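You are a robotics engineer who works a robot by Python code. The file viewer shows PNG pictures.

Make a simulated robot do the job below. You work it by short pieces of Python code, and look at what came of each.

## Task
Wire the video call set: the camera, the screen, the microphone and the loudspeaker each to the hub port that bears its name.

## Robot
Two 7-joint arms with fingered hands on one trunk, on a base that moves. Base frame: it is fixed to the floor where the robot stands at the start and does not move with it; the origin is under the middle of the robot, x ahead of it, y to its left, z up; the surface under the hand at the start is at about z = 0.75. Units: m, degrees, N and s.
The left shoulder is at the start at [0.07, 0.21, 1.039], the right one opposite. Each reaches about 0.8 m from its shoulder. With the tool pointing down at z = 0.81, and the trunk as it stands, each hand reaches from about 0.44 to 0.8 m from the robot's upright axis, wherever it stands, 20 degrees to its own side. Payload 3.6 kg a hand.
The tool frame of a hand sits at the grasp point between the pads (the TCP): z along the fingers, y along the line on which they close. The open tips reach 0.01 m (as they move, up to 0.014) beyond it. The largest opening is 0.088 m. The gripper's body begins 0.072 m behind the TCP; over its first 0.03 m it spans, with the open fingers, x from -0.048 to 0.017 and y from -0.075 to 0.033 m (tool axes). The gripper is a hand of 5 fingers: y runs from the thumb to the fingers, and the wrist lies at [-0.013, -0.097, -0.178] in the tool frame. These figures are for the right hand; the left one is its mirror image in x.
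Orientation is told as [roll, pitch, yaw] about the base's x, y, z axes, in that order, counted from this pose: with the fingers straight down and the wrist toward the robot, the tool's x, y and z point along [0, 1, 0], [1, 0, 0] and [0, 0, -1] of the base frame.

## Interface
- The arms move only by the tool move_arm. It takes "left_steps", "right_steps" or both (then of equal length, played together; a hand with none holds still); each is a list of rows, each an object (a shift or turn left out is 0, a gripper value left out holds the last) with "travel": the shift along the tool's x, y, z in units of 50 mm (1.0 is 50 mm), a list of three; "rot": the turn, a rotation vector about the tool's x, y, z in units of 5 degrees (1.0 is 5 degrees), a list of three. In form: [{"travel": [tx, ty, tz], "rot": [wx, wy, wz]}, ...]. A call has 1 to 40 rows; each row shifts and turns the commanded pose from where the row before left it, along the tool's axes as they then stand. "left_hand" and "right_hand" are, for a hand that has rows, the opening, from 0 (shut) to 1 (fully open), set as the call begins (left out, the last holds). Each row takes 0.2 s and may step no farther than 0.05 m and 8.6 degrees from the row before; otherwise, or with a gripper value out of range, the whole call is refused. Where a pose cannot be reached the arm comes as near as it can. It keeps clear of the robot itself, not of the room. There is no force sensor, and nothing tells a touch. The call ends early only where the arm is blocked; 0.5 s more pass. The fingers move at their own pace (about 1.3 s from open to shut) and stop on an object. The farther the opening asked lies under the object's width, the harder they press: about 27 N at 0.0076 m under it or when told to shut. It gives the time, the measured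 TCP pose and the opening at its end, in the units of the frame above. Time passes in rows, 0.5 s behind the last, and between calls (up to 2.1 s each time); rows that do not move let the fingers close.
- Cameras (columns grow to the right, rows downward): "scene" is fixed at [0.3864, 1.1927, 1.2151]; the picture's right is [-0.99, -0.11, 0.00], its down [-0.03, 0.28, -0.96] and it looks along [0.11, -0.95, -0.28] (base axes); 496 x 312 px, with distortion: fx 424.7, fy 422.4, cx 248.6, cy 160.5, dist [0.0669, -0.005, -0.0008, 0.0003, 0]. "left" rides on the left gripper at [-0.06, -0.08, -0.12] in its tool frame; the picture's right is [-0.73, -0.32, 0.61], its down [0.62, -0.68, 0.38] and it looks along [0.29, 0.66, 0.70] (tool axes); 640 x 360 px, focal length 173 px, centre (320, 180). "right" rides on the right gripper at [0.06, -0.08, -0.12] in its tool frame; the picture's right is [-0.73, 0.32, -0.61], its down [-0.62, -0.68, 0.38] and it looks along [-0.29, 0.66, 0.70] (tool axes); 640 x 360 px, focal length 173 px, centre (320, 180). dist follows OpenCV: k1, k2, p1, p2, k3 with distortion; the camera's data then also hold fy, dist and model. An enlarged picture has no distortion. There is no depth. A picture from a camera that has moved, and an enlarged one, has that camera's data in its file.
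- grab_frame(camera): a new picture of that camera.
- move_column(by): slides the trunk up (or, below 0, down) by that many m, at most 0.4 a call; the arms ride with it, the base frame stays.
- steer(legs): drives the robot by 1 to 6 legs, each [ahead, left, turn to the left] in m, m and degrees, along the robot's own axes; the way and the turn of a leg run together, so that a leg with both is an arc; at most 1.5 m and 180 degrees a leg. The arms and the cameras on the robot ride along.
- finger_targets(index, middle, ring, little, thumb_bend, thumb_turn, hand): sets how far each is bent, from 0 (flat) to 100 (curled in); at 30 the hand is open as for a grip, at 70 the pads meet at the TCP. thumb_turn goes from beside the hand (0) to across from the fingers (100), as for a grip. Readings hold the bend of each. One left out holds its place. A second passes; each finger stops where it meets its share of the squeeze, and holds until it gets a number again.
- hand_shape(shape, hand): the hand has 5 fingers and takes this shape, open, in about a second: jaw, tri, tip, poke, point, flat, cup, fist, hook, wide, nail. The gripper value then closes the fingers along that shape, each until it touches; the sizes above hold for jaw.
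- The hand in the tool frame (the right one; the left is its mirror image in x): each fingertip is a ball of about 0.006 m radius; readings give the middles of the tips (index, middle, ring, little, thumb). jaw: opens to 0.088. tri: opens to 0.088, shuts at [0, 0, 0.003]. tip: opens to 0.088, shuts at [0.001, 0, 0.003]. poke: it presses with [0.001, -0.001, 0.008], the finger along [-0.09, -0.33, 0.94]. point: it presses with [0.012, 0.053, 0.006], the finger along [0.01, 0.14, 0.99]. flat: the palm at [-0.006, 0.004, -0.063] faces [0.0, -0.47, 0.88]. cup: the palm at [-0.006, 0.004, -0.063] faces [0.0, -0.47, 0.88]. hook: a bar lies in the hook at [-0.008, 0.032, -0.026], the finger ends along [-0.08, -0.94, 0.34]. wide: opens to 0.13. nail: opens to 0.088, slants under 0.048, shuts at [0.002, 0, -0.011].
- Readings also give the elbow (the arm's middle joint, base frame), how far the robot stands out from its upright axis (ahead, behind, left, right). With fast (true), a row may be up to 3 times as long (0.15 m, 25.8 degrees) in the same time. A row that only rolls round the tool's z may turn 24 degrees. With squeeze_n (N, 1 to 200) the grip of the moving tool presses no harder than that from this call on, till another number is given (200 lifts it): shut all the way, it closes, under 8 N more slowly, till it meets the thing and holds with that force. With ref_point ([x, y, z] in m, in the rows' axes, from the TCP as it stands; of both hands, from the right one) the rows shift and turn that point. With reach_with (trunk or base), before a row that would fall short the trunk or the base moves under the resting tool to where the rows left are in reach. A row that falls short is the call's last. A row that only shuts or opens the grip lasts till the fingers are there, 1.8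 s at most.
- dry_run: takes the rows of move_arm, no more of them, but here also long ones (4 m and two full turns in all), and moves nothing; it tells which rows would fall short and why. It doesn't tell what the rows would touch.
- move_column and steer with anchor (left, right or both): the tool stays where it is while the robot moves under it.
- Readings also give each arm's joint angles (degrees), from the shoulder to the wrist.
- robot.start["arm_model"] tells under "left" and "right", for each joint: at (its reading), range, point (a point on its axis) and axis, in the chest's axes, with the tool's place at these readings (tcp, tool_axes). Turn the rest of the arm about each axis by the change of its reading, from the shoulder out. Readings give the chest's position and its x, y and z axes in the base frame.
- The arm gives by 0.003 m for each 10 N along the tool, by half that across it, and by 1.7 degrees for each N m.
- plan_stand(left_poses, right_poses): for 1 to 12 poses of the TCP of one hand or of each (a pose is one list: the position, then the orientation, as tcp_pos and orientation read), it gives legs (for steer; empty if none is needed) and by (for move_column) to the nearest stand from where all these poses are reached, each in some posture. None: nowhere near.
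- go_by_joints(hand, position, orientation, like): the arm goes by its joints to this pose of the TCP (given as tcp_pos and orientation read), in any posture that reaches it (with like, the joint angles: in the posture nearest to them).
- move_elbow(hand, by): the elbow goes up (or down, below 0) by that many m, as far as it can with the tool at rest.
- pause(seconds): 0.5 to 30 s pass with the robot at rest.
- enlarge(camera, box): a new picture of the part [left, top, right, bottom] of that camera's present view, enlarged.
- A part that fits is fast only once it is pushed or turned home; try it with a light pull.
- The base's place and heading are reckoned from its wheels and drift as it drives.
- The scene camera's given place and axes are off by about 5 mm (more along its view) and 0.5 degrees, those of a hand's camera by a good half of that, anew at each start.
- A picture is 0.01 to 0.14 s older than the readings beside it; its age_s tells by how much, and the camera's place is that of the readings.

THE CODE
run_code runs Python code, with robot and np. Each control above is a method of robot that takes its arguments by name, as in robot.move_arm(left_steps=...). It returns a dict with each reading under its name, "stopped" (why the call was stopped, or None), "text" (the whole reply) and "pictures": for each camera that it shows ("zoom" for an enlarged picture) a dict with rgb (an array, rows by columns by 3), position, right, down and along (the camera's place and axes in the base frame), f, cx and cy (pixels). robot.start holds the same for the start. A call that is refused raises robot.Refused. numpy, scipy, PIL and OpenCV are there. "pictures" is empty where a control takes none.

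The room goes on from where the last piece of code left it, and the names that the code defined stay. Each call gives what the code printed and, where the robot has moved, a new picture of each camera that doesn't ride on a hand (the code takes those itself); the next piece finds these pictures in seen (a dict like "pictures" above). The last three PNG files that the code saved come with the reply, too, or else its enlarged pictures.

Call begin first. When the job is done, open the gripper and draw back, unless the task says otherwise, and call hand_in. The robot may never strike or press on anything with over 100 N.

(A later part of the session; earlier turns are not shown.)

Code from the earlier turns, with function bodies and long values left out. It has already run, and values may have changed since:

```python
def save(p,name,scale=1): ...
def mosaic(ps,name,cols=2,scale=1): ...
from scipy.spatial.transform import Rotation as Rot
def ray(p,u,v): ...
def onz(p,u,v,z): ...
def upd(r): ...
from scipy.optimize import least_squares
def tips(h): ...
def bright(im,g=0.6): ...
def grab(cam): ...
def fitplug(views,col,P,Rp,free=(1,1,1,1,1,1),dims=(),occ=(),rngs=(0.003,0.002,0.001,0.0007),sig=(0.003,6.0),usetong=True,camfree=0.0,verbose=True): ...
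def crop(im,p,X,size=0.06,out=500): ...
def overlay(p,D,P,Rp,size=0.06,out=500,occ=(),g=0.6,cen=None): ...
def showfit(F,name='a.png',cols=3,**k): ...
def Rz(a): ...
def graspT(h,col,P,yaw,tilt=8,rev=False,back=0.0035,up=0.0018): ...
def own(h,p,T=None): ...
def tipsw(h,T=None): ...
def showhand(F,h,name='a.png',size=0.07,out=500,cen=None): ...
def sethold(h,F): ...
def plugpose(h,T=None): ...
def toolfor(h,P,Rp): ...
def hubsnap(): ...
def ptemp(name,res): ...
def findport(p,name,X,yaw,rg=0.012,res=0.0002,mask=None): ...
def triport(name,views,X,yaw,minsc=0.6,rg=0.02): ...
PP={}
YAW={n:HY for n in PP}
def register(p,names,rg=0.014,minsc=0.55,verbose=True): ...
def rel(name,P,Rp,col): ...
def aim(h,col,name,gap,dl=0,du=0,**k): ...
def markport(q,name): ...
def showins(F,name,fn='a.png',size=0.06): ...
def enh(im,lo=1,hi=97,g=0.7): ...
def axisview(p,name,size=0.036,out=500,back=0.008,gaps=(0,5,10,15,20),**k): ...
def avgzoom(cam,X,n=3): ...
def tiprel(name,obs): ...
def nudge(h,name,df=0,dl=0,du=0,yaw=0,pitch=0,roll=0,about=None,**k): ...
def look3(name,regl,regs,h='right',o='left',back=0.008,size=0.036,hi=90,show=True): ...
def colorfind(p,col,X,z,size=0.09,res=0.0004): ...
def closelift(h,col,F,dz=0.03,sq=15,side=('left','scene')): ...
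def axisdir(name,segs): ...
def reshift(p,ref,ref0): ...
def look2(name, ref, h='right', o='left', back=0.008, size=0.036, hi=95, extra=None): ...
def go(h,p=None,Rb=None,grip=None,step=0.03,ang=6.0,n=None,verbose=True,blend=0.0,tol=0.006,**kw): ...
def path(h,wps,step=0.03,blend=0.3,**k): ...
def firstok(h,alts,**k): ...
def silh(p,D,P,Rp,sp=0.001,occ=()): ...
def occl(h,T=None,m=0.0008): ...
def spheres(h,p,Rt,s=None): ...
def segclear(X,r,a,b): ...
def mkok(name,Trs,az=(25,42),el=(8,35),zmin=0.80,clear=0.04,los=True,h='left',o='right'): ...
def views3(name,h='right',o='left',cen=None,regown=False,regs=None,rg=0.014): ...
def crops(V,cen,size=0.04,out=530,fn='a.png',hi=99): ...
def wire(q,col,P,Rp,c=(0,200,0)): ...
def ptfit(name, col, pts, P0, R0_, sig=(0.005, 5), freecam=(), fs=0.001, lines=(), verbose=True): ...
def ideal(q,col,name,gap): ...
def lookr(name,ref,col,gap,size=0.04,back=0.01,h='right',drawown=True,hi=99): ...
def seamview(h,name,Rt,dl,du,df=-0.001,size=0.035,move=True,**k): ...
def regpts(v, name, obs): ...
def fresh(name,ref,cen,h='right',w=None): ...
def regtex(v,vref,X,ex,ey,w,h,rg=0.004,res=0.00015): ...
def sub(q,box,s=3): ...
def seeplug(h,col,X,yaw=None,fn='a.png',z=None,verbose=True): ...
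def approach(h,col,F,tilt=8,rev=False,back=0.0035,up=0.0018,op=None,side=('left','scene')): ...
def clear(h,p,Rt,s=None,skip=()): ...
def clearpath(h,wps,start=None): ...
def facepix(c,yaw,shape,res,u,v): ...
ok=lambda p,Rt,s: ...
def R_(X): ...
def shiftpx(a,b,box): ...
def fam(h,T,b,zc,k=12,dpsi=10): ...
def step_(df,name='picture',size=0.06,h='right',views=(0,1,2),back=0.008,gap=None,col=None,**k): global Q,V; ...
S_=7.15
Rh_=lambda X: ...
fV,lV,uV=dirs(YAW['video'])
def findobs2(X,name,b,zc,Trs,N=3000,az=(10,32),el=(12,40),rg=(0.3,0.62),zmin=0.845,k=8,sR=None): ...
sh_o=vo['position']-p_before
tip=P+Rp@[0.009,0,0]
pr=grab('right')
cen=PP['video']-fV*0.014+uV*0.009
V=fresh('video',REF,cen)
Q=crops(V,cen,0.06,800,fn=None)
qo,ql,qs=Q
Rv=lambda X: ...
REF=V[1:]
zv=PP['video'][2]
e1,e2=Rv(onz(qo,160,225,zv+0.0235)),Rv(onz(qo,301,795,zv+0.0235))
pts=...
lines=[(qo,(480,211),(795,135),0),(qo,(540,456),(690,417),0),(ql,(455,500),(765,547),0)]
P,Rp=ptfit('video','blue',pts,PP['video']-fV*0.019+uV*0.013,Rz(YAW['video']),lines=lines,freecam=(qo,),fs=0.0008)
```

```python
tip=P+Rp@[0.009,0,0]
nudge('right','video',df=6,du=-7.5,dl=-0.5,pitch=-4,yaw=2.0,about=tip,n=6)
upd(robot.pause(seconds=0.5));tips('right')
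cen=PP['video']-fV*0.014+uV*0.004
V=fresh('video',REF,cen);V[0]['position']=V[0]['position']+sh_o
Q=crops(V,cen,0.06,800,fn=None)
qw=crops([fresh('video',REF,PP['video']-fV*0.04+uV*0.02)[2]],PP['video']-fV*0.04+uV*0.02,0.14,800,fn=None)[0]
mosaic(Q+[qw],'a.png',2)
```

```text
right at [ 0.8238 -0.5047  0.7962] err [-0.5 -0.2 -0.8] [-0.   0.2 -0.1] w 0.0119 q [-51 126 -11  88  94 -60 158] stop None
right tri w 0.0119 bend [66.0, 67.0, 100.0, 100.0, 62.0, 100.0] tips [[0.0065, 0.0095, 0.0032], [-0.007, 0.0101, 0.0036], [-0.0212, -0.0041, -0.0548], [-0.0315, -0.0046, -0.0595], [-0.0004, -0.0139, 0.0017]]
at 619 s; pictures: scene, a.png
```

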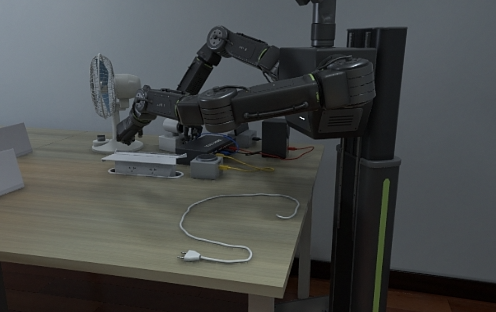

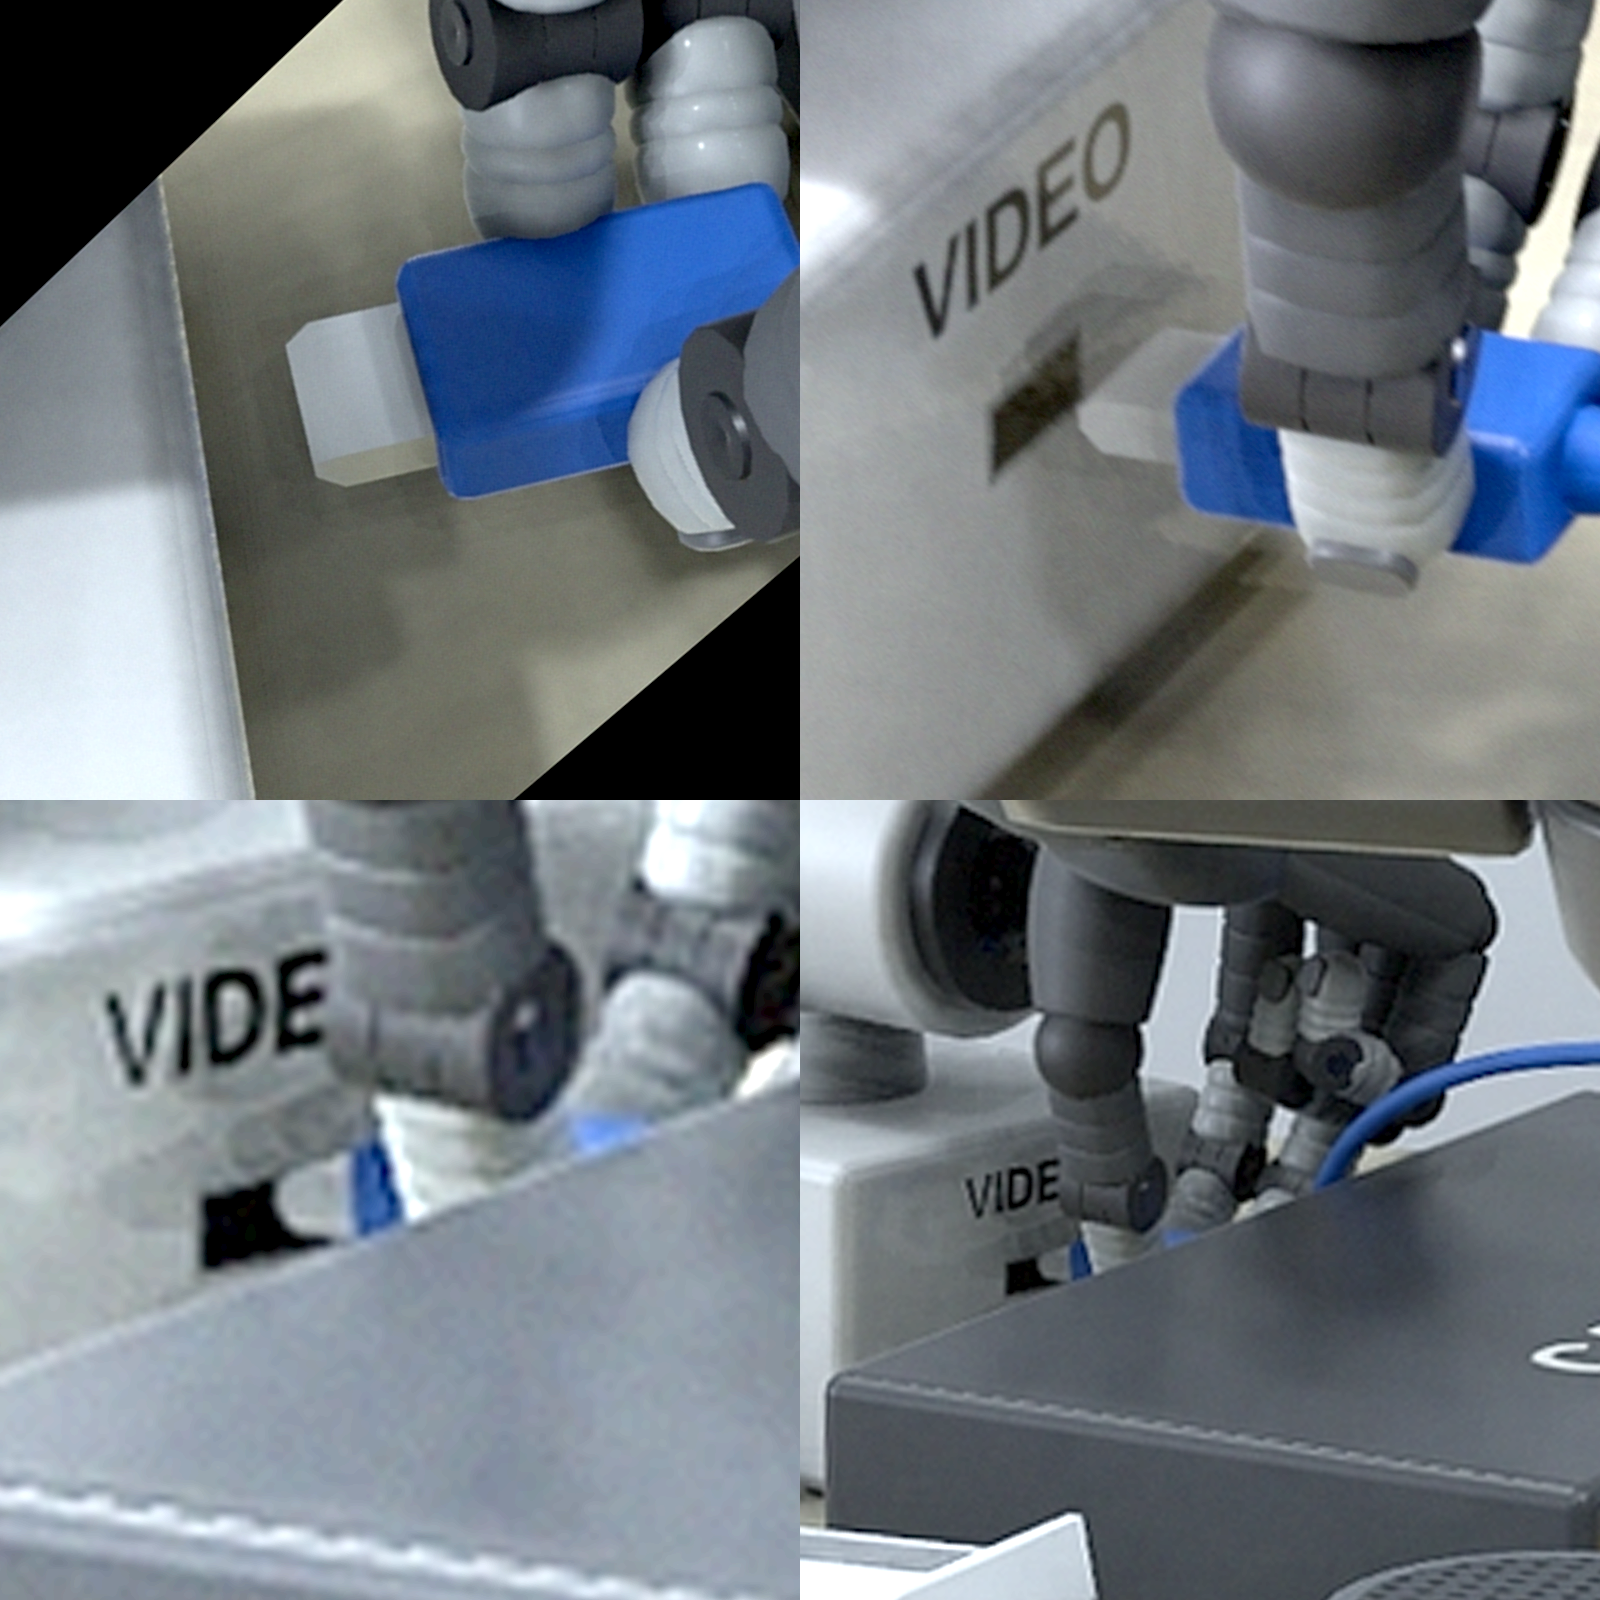

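```python
def ptfit2(name,col,pts,P0,R0_,qo,lines=(),so=(0.0003,0.003,0.003)):
    Rq=Rz(YAW[name])
    def f(x):
        P=P0+x[:3];Rp=R0_@Rot.from_rotvec(x[3:6]).as_matrix();r=[]
        for q in pts:
            o,d=ray(q[0],q[1],q[2]);w=q[4] if len(q)>4 else 1
            if q[0] is qo: o=o+Rq@x[6:9]
            v=P+Rp@np.array(q[3])/1000-o;r+=list((v-d*(v@d))/0.0002*w)
        for q,a,b,ax in lines:
            n=np.cross(ray(q,*a)[1],ray(q,*b)[1]);n/=np.linalg.norm(n);r.append(n@Rp[:,ax]*np.hypot(a[0]-b[0],a[1]-b[1])/2.0)
        return np.r_[r,x[:3]/0.01,x[3:6]/np.radians(10),x[6:]/so]
    s=least_squares(f,np.zeros(9),x_scale=0.001);P=P0+s.x[:3];Rp=R0_@Rot.from_rotvec(s.x[3:6]).as_matrix()
    sd=np.sqrt(np.diag(np.linalg.inv(s.jac.T@s.jac)));n=3*len(pts)
    print('res',np.round(np.linalg.norm(s.fun[:n].reshape(-1,3),axis=1)*0.2,2),'lines',np.round(s.fun[n:n+len(lines)],1),'sd',np.round(sd[:3]*1000,2),'cam',np.round(s.x[6:]*1000,1));rel(name,P,Rp,col)
    qo['position']=qo['position']+Rq@s.x[6:9];return P,Rp
qo,ql,qs=Q
regpts(V[1],'video',[(ql,193,407,(6.5,2.7)),(ql,190,480,(6.5,-2.7)),(ql,280,330,(-6.5,2.7))])
regpts(V[2],'video',[(qs,202,402,(6.5,2.7)),(qs,202,471,(6.5,-2.7))])
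e1,e2=Rv(onz(qo,167,210,zv+0.0235)),Rv(onz(qo,255,795,zv+0.0235));print('face edge',e1,e2,'cam',Rv(qo['position']))
qo['position']=qo['position']-fV*(e1[0]+e2[0])/2000
pts=[(qo,433,436,(0,6,2.25)),(qo,438,466,(0,6,-2.25)),(qo,399,303,(0,-6,2.25)),(qo,342,455,(S_,6,2.25)),(qo,346,487,(S_,6,-2.25)),(qo,307,322,(S_,-6,2.25)),
(ql,376,412,(0,6,2.25),0.4),(ql,378,465,(0,6,-2.25),0.4),(ql,297,402,(S_,6,2.25)),(ql,300,455,(S_,6,-2.25)),(ql,367,327,(S_,-6,2.25)),(ql,733,561,(-29.2,8.1,-5.0),0.6),
(qs,297,433,(S_,6,-2.25),0.5),(qs,293,373,(S_,6,2.25),0.4),(qs,350,345,(-0.3,8.1,4.8),0.3)]
lines=[(qo,(420,257),(745,184),0),(qo,(470,497),(628,460),0),(ql,(400,511),(725,561),0)]
P,Rp=ptfit2('video','blue',pts,PP['video']-fV*0.015+uV*0.003,Rz(YAW['video'])@Rot.from_euler('y',7,degrees=True).as_matrix(),qo,lines)
mosaic([markport(wire(q,'blue',P,Rp),'video') for q in Q],'a.png',2)
```

```text
shift [-0.15 -0.02  0.02] [0.61 0.51 0.84]
shift [-0.18 -0.06  0.02] [0.   0.01 0.05]
face edge [ 0.99 -5.49 23.5 ] [ 1.11 37.6  23.5 ] cam [  0.75  85.62 136.3 ]
res [0.09 0.1  0.16 0.4  0.06 0.12 0.13 0.26 0.2  0.21 0.14 0.26 0.24 0.24 0.33] lines [ 1.  -0.2 -0.1] sd [0.1  0.49 0.3 ] cam [ 0.3  1.4 -0.3]
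video tip(f,l,u) mm [-7.44  1.11  4.  ] face [-16.38   0.97   4.99] ypr [ 0.9  6.3 -0.7]
at 619 s; pictures: a.png
```

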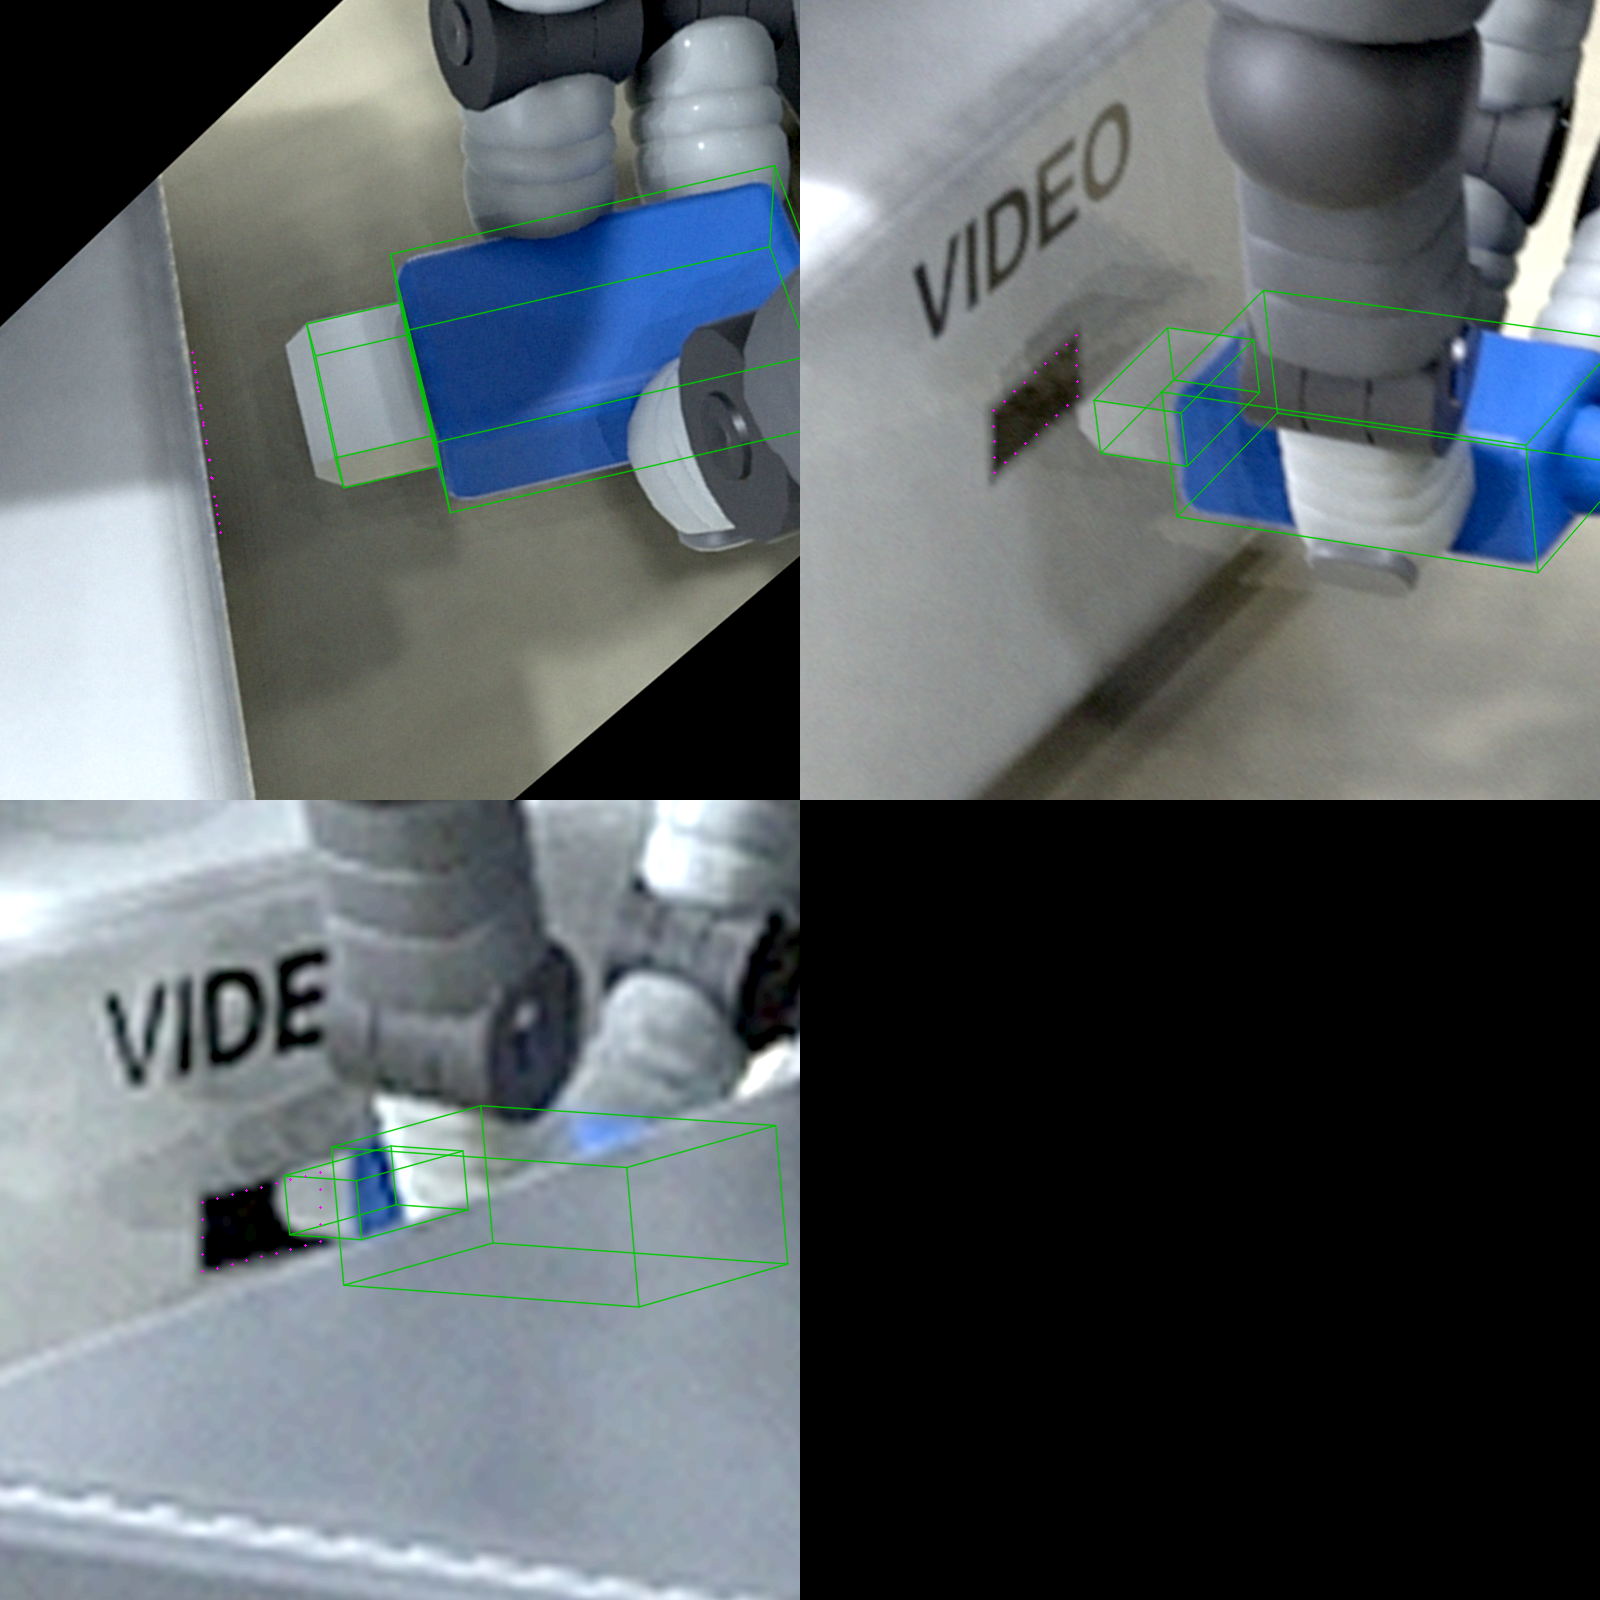

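```python
tip=P+Rp@[0.009,0,0]
nudge('right','video',df=4.5,du=-3.6,dl=-1.0,pitch=-2,about=tip,n=4)
upd(robot.pause(seconds=0.5));tips('right')
cen=PP['video']-fV*0.012+uV*0.002
sh_o=sh_o-fV*0.00075+lV*0.0014
V=fresh('video',REF,cen);V[0]['position']=V[0]['position']+sh_o
Q=crops(V,cen,0.05,800,fn=None)
qw=crops([fresh('video',REF,PP['video']-fV*0.04+uV*0.02)[2]],PP['video']-fV*0.04+uV*0.02,0.14,800,fn=None)[0]
mosaic(Q+[qw],'a.png',2)
```

```text
right at [ 0.8271 -0.5056  0.791 ] err [-0.5  1.7 -1.5] [ 0.1  0.1 -0.2] w 0.0119 q [-52 126 -10  88  92 -58 161] stop None
right tri w 0.0119 bend [66.0, 66.0, 100.0, 100.0, 62.0, 100.0] tips [[0.0065, 0.0095, 0.0032], [-0.007, 0.0101, 0.0036], [-0.0212, -0.0041, -0.0548], [-0.0315, -0.0046, -0.0595], [-0.0004, -0.0139, 0.0017]]
at 623 s; pictures: scene, a.png
```

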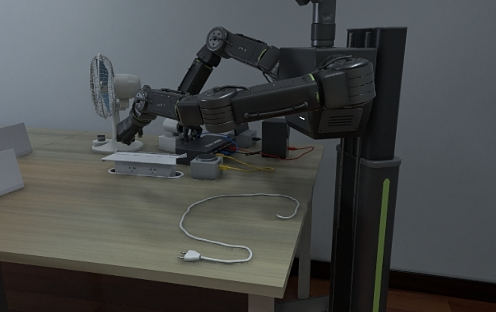

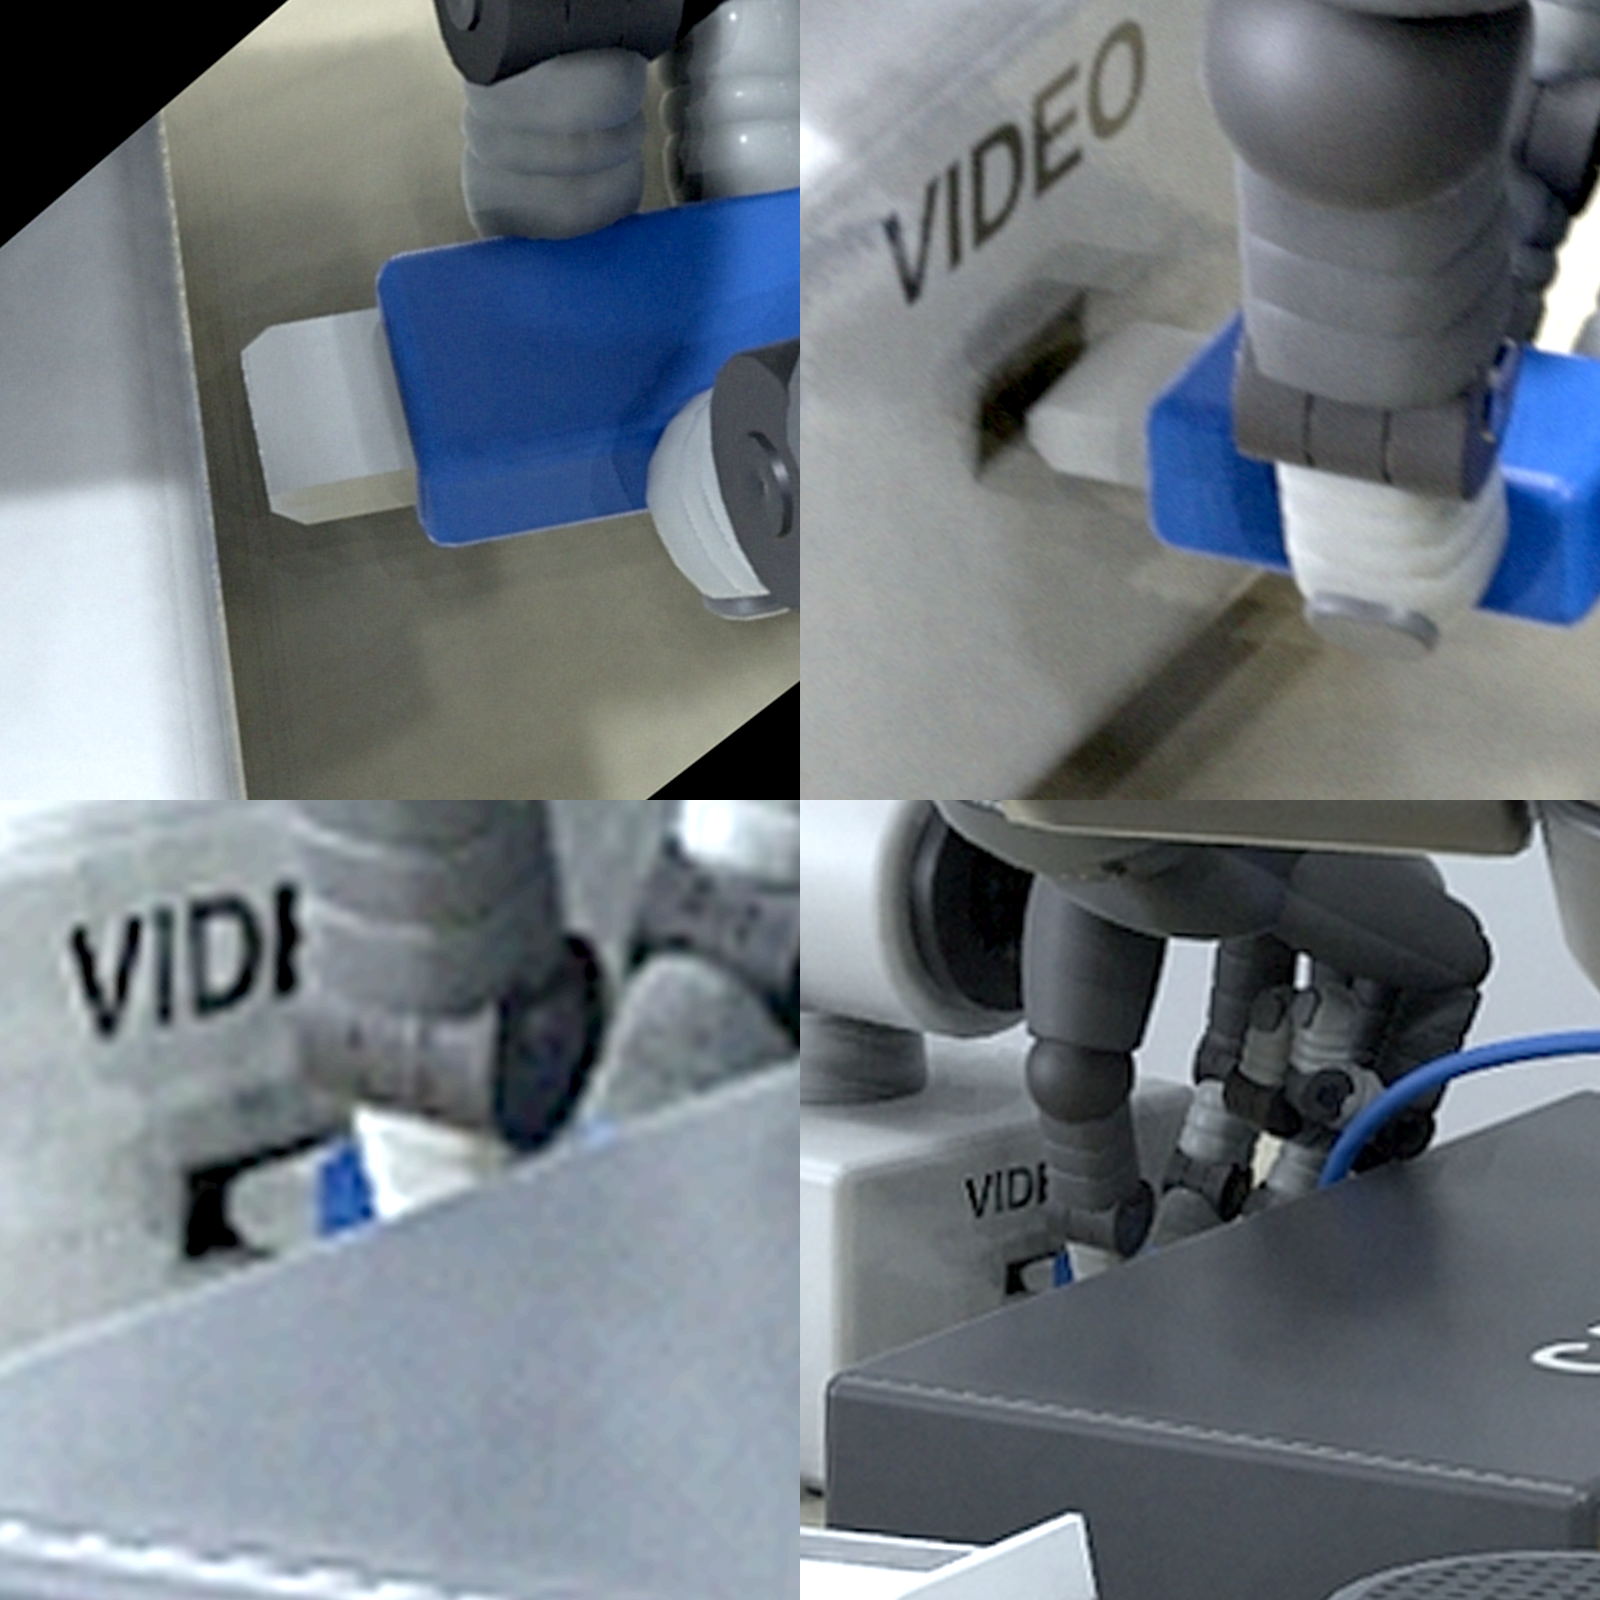

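```python
qo,ql,qs=Q
regpts(V[1],'video',[(ql,180,393,(6.5,2.7)),(ql,177,480,(6.5,-2.7)),(ql,286,297,(-6.5,2.7))])
regpts(V[2],'video',[(qs,188,377,(6.5,2.7)),(qs,187,460,(6.5,-2.7))])
e1,e2=Rv(onz(qo,167,135,zv+0.0235)),Rv(onz(qo,245,795,zv+0.0235));print('face edge',e1,e2,'cam',Rv(qo['position']))
qo['position']=qo['position']-fV*(e1[0]+e2[0])/2000
pts=[(qo,414,469,(0,6,2.25)),(qo,416,504,(0,6,-2.25)),(qo,378,308,(0,-6,2.25)),(qo,303,486,(S_,6,2.25)),(qo,306,524,(S_,6,-2.25)),(qo,268,327,(S_,-6,2.25)),
(ql,347,426,(0,6,2.25),0.4),(ql,348,487,(0,6,-2.25),0.4),(ql,252,410,(S_,6,2.25)),(ql,254,470,(S_,6,-2.25)),(ql,333,321,(S_,-6,2.25)),(ql,770,626,(-29.2,8.1,-5.0),0.6),
(qs,250,447,(S_,6,-2.25),0.5),(qs,247,380,(S_,6,2.25),0.4),(qs,318,355,(-0.3,8.1,4.8),0.3)]
lines=[(qo,(400,254),(795,190),0),(qo,(450,545),(645,512),0),(ql,(375,546),(760,624),0)]
P,Rp=ptfit2('video','blue',pts,PP['video']-fV*0.012,Rz(YAW['video'])@Rot.from_euler('y',5,degrees=True).as_matrix(),qo,lines,so=(0.0003,0.0015,0.0015))
mosaic([markport(wire(q,'blue',P,Rp),'video') for q in Q[1:]],'a.png',2)
```

```text
shift [-0.05 -0.14  0.23] [0.62 0.59 0.98]
shift [-0.08 -0.03  0.05] [0.06 0.01 0.04]
face edge [ 0.3  -5.51 23.5 ] [ 0.46 35.22 23.5 ] cam [ -0.16  86.02 132.98]
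res [0.1  0.09 0.25 0.39 0.12 0.15 0.1  0.2  0.27 0.02 0.32 0.26 0.14 0.09 0.21] lines [ 1.8  0.6 -0.7] sd [0.1  0.46 0.28] cam [0.2 0.6 0.2]
video tip(f,l,u) mm [-3.21  0.76  1.09] face [-12.2    0.62   1.64] ypr [ 0.9  3.5 -0.7]
at 623 s; pictures: a.png
```

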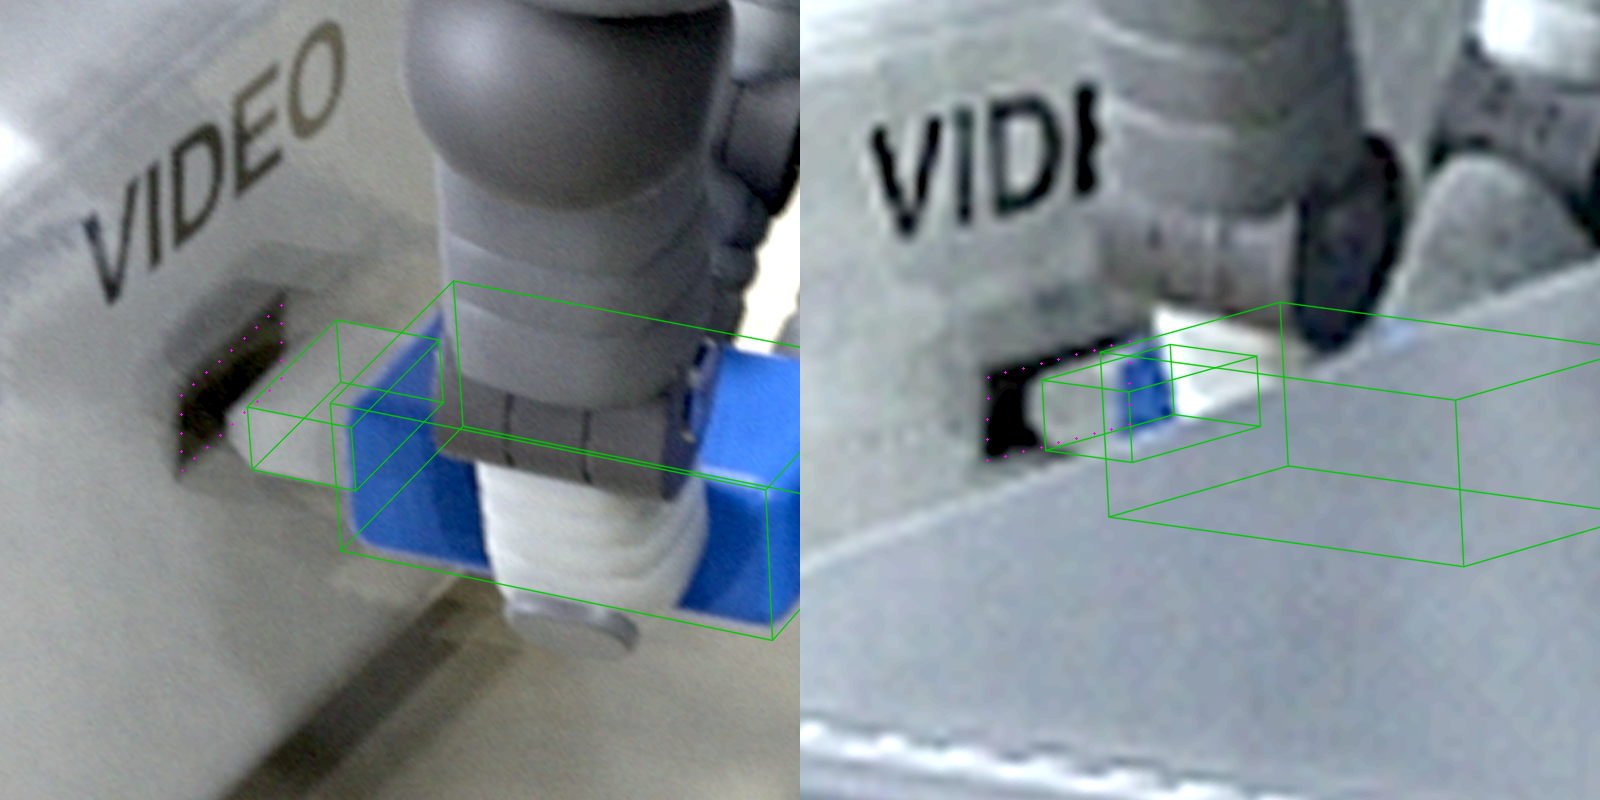

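```python
REF=V[1:]
nudge('right','video',df=1.2,du=-1.2,dl=-0.7,n=2)
step_(5.5,'video',size=0.05,gap=-0.0033,col='blue',back=0.01)
```

```text
right at [ 0.8286 -0.5097  0.7912] err [ 0.3 -1.2 -0.1] [ 0.   0.2 -0.1] w 0.0107 q [-52 126 -10  87  92 -58 161] stop None
right at [ 0.8323 -0.5099  0.7909] err [-0.9  1.2 -0.4] [ 0.1  0.1 -0.2] w 0.0107 q [-54 126  -9  85  93 -58 160] stop None
meas [-23.3  -5.8   8.4] cmd [-22.1  -6.4   8.8] w 0.0107
at 626 s; pictures: scene, a.png
```

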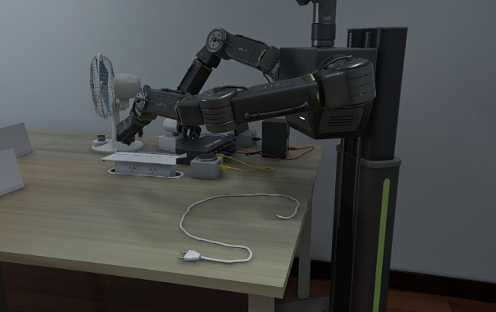

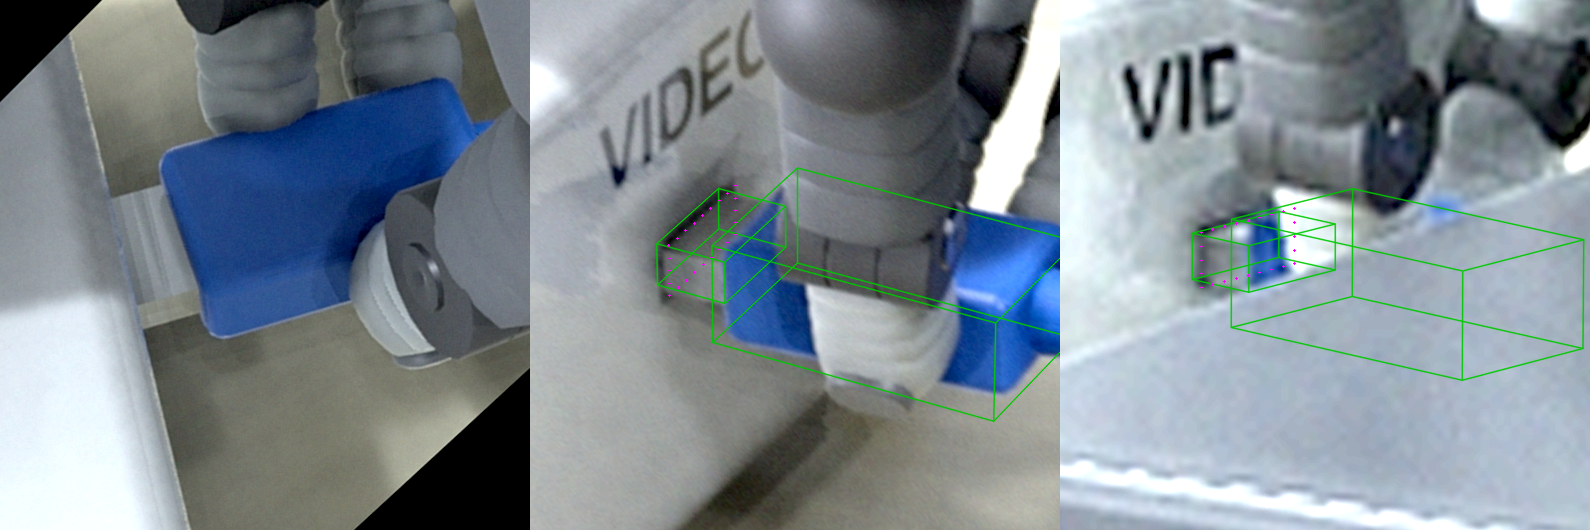

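```python
Qb=Q
step_(5,'video',size=0.05,gap=-0.009,col='blue',back=0.01,du=-0.6)
print('scene text',shiftpx(Qb[2],Q[2],(40,40,125,160)),'left text',shiftpx(Qb[1],Q[1],(50,60,170,200)))
```

```text
right at [ 0.8349 -0.5117  0.7907] err [-2.7  1.7 -0. ] [ 0.1  0.3 -0.1] w 0.0107 q [-54 125  -9  84  93 -58 159] stop None
meas [-20.3  -6.1   8.1] cmd [-17.1  -6.4   8.2] w 0.01
scene text (0, 0, 0.99) left text (-4, 3, 0.87)
at 627 s; pictures: scene, a.png
```

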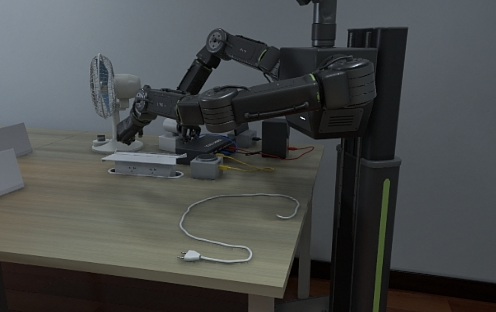

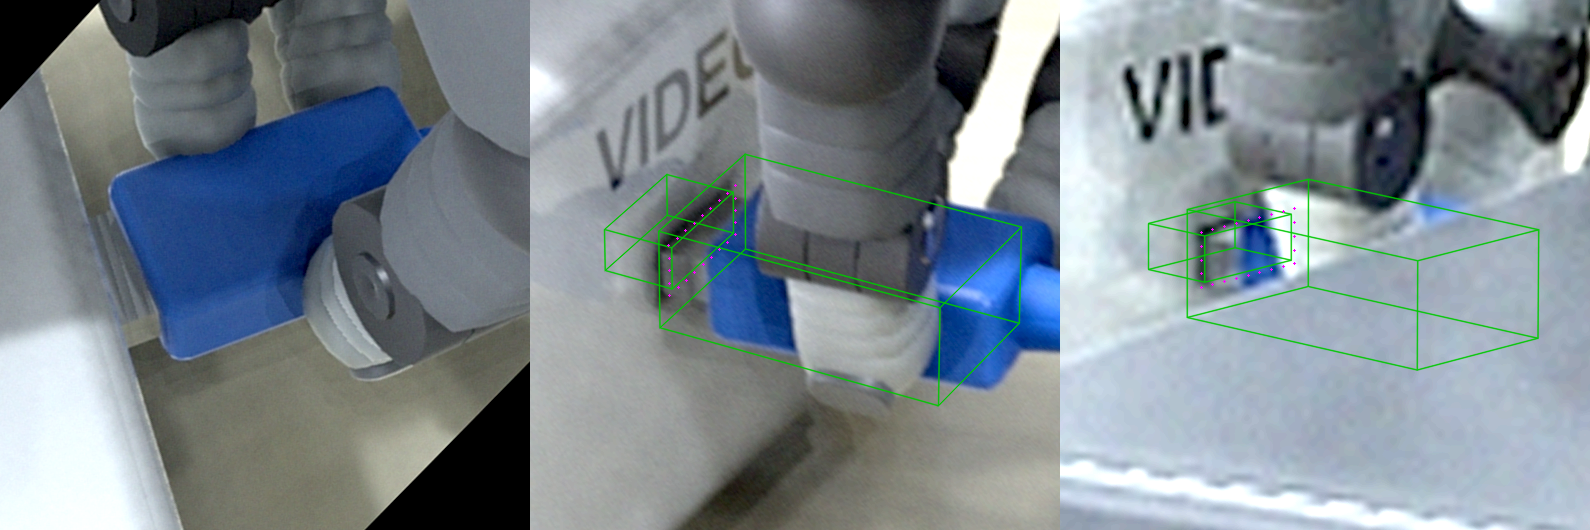

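```python
Qb=Q
step_(1.5,'video',size=0.05,gap=-0.009,col='blue',back=0.01,du=-2.0)
print('scene text',shiftpx(Qb[2],Q[2],(40,40,125,160)),'left text',shiftpx(Qb[1],Q[1],(50,60,170,200)))
qw=crops([fresh('video',REF,PP['video']-fV*0.05+uV*0.025)[2]],PP['video']-fV*0.05+uV*0.025,0.12,700,fn='b.png')
```

```text
right at [ 0.8359 -0.5134  0.7883] err [-3.   0.7 -0.4] [ 0.1  0.3 -0.1] w 0.01 q [-55 125  -8  83  93 -58 158] stop None
meas [-18.6  -7.    5.7] cmd [-15.6  -6.4   6.2] w 0.0101
scene text (0, -1, 0.98) left text (-4, 2, 0.9)
at 628 s; pictures: scene, a.png
```

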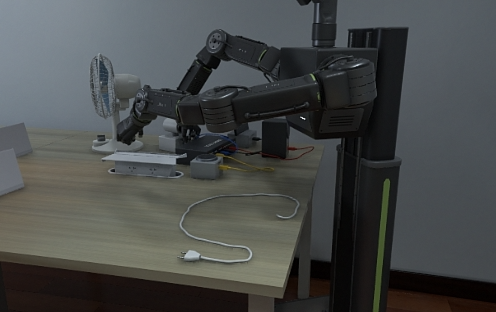

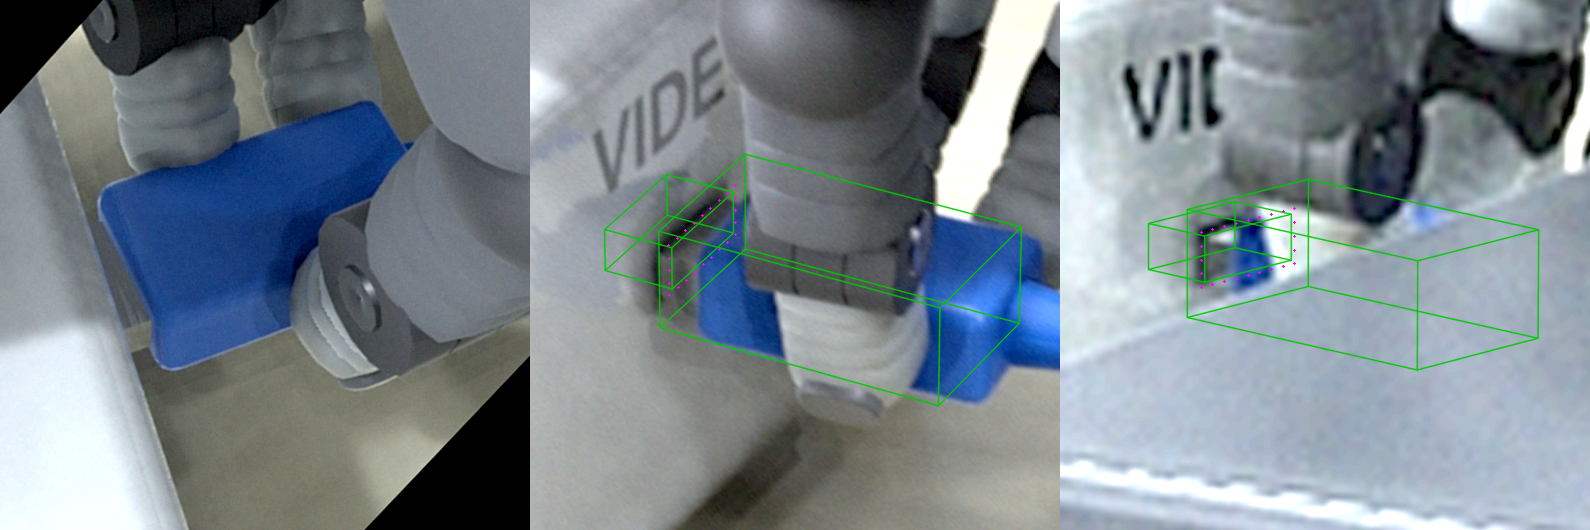

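```python
Qb=Q
step_(3,'video',size=0.05,gap=-0.009,col='blue',back=0.01,du=-0.5)
print('scene text',shiftpx(Qb[2],Q[2],(40,40,125,160)),'left text',shiftpx(Qb[1],Q[1],(50,60,150,200)))
qw=crops(fresh('video',REF,PP['video']-fV*0.04+uV*0.025)[1:],PP['video']-fV*0.04+uV*0.025,0.13,700,fn=None);mosaic(qw,'w.png',2)
```

```text
right at [ 0.8374 -0.5122  0.7895] err [-4.2  3.3  1.3] [ 0.1  0.3 -0.3] w 0.0099 q [-56 125  -8  83  94 -58 158] stop None
meas [-17.7  -5.3   7. ] cmd [-12.6  -6.4   5.7] w 0.0099
scene text (0, 0, 0.81) left text (2, 0, 0.92)
at 630 s; pictures: scene, a.png, w.png
```

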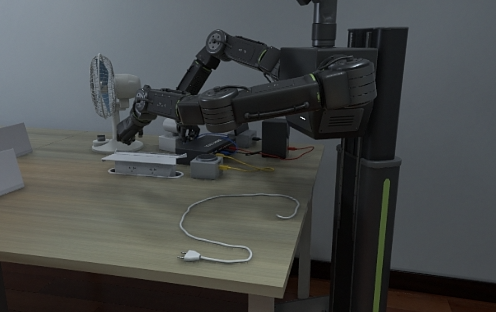

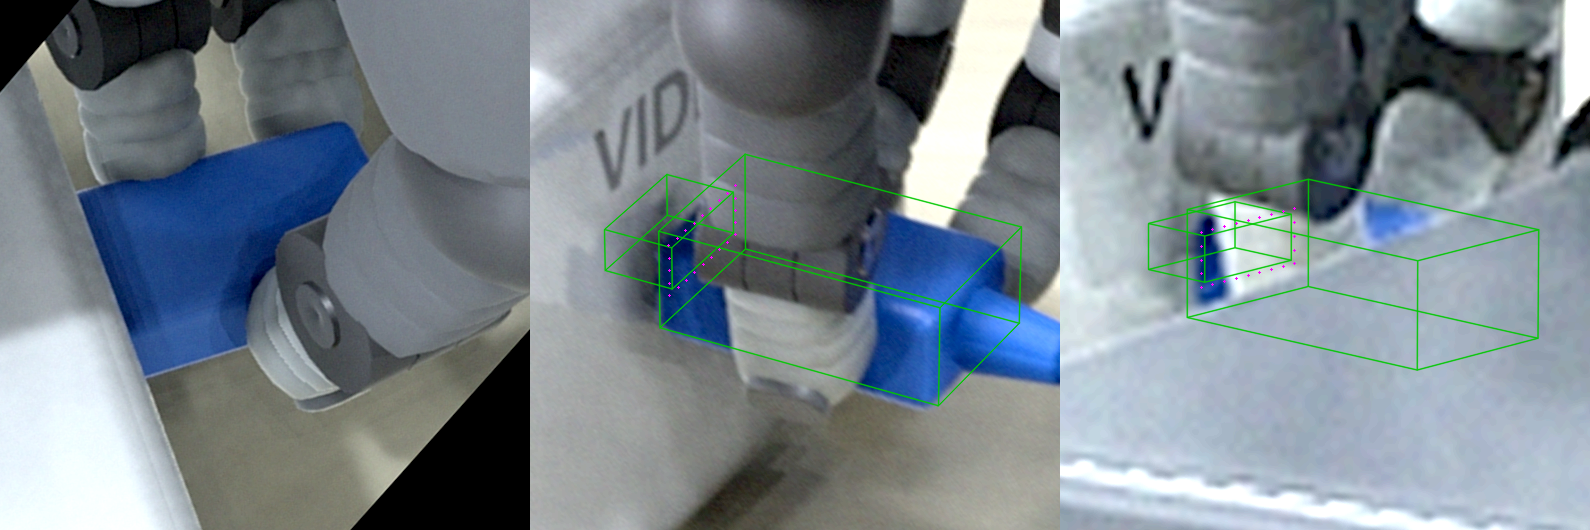

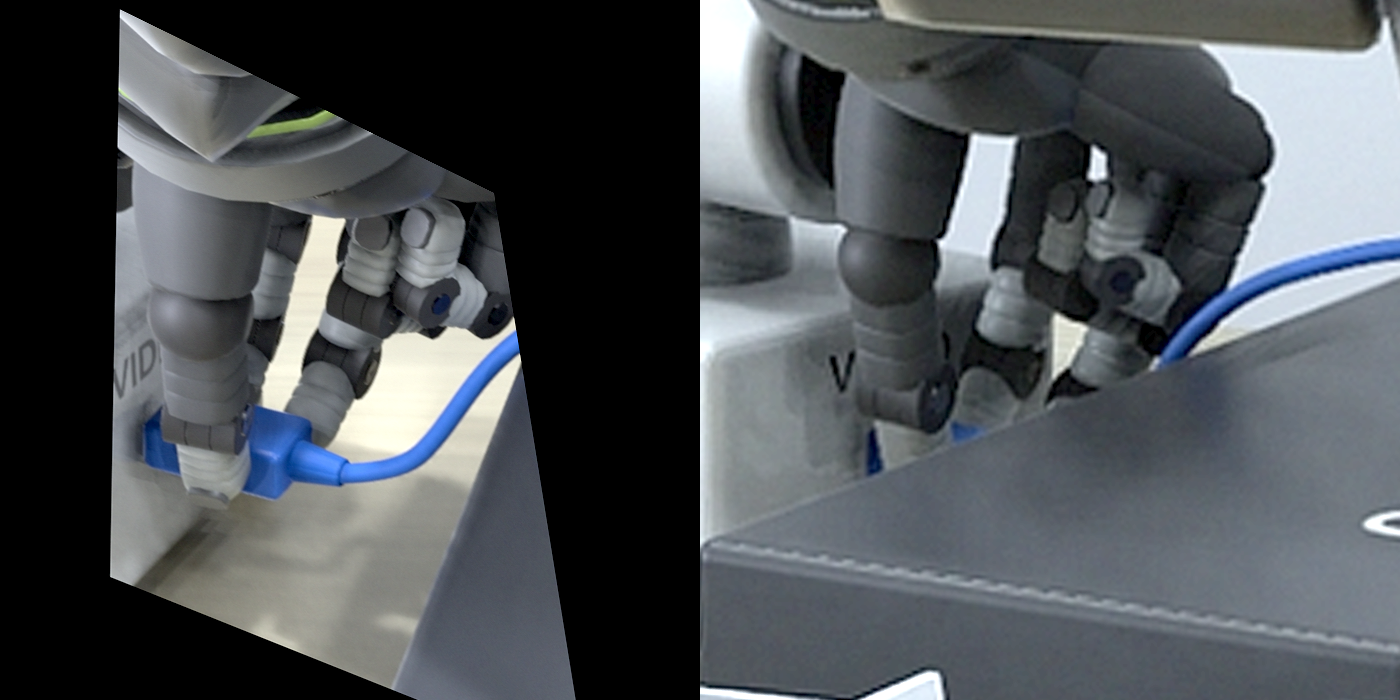

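```python
ims=[]
for df,dl in((1.5,-0.8),(-8,0)):
    Qb=Q
    step_(df,'video',size=0.05,gap=-0.009,col='blue',back=0.01,dl=dl)
    print('scene text',shiftpx(Qb[2],Q[2],(30,40,110,160)),'left text',shiftpx(Qb[1],Q[1],(50,60,140,200)),'left plug',shiftpx(Qb[1],Q[1],(370,230,470,410)))
    ims+=[Q[0]]+[ideal(q,'blue','video',-0.009) for q in Q[1:]]
mosaic(ims,'a.png',3)
```

```text
right at [ 0.8378 -0.5126  0.7894] err [-4.7  4.3  1.2] [ 0.1  0.3 -0.3] w 0.01 q [-56 125  -7  82  94 -58 157] stop None
meas [-15.1  -6.    7.1] cmd [-11.1  -7.2   5.7] w 0.0091
scene text (0, 0, 0.99) left text (-2, 1, 0.98) left plug (-3, -1, 0.99)
right at [ 0.8368 -0.5122  0.7895] err [1.4 1.  1.3] [-0.  -0.1  0. ] w 0.0088 q [-55 125  -8  84  92 -58 159] stop None
meas [-18.8  -5.9   6.9] cmd [-19.1  -7.2   5.7] w 0.0083
scene text (0, 0, 0.98) left text (13, -6, 0.94) left plug (13, 9, 0.95)
at 633 s; pictures: scene, a.png
```

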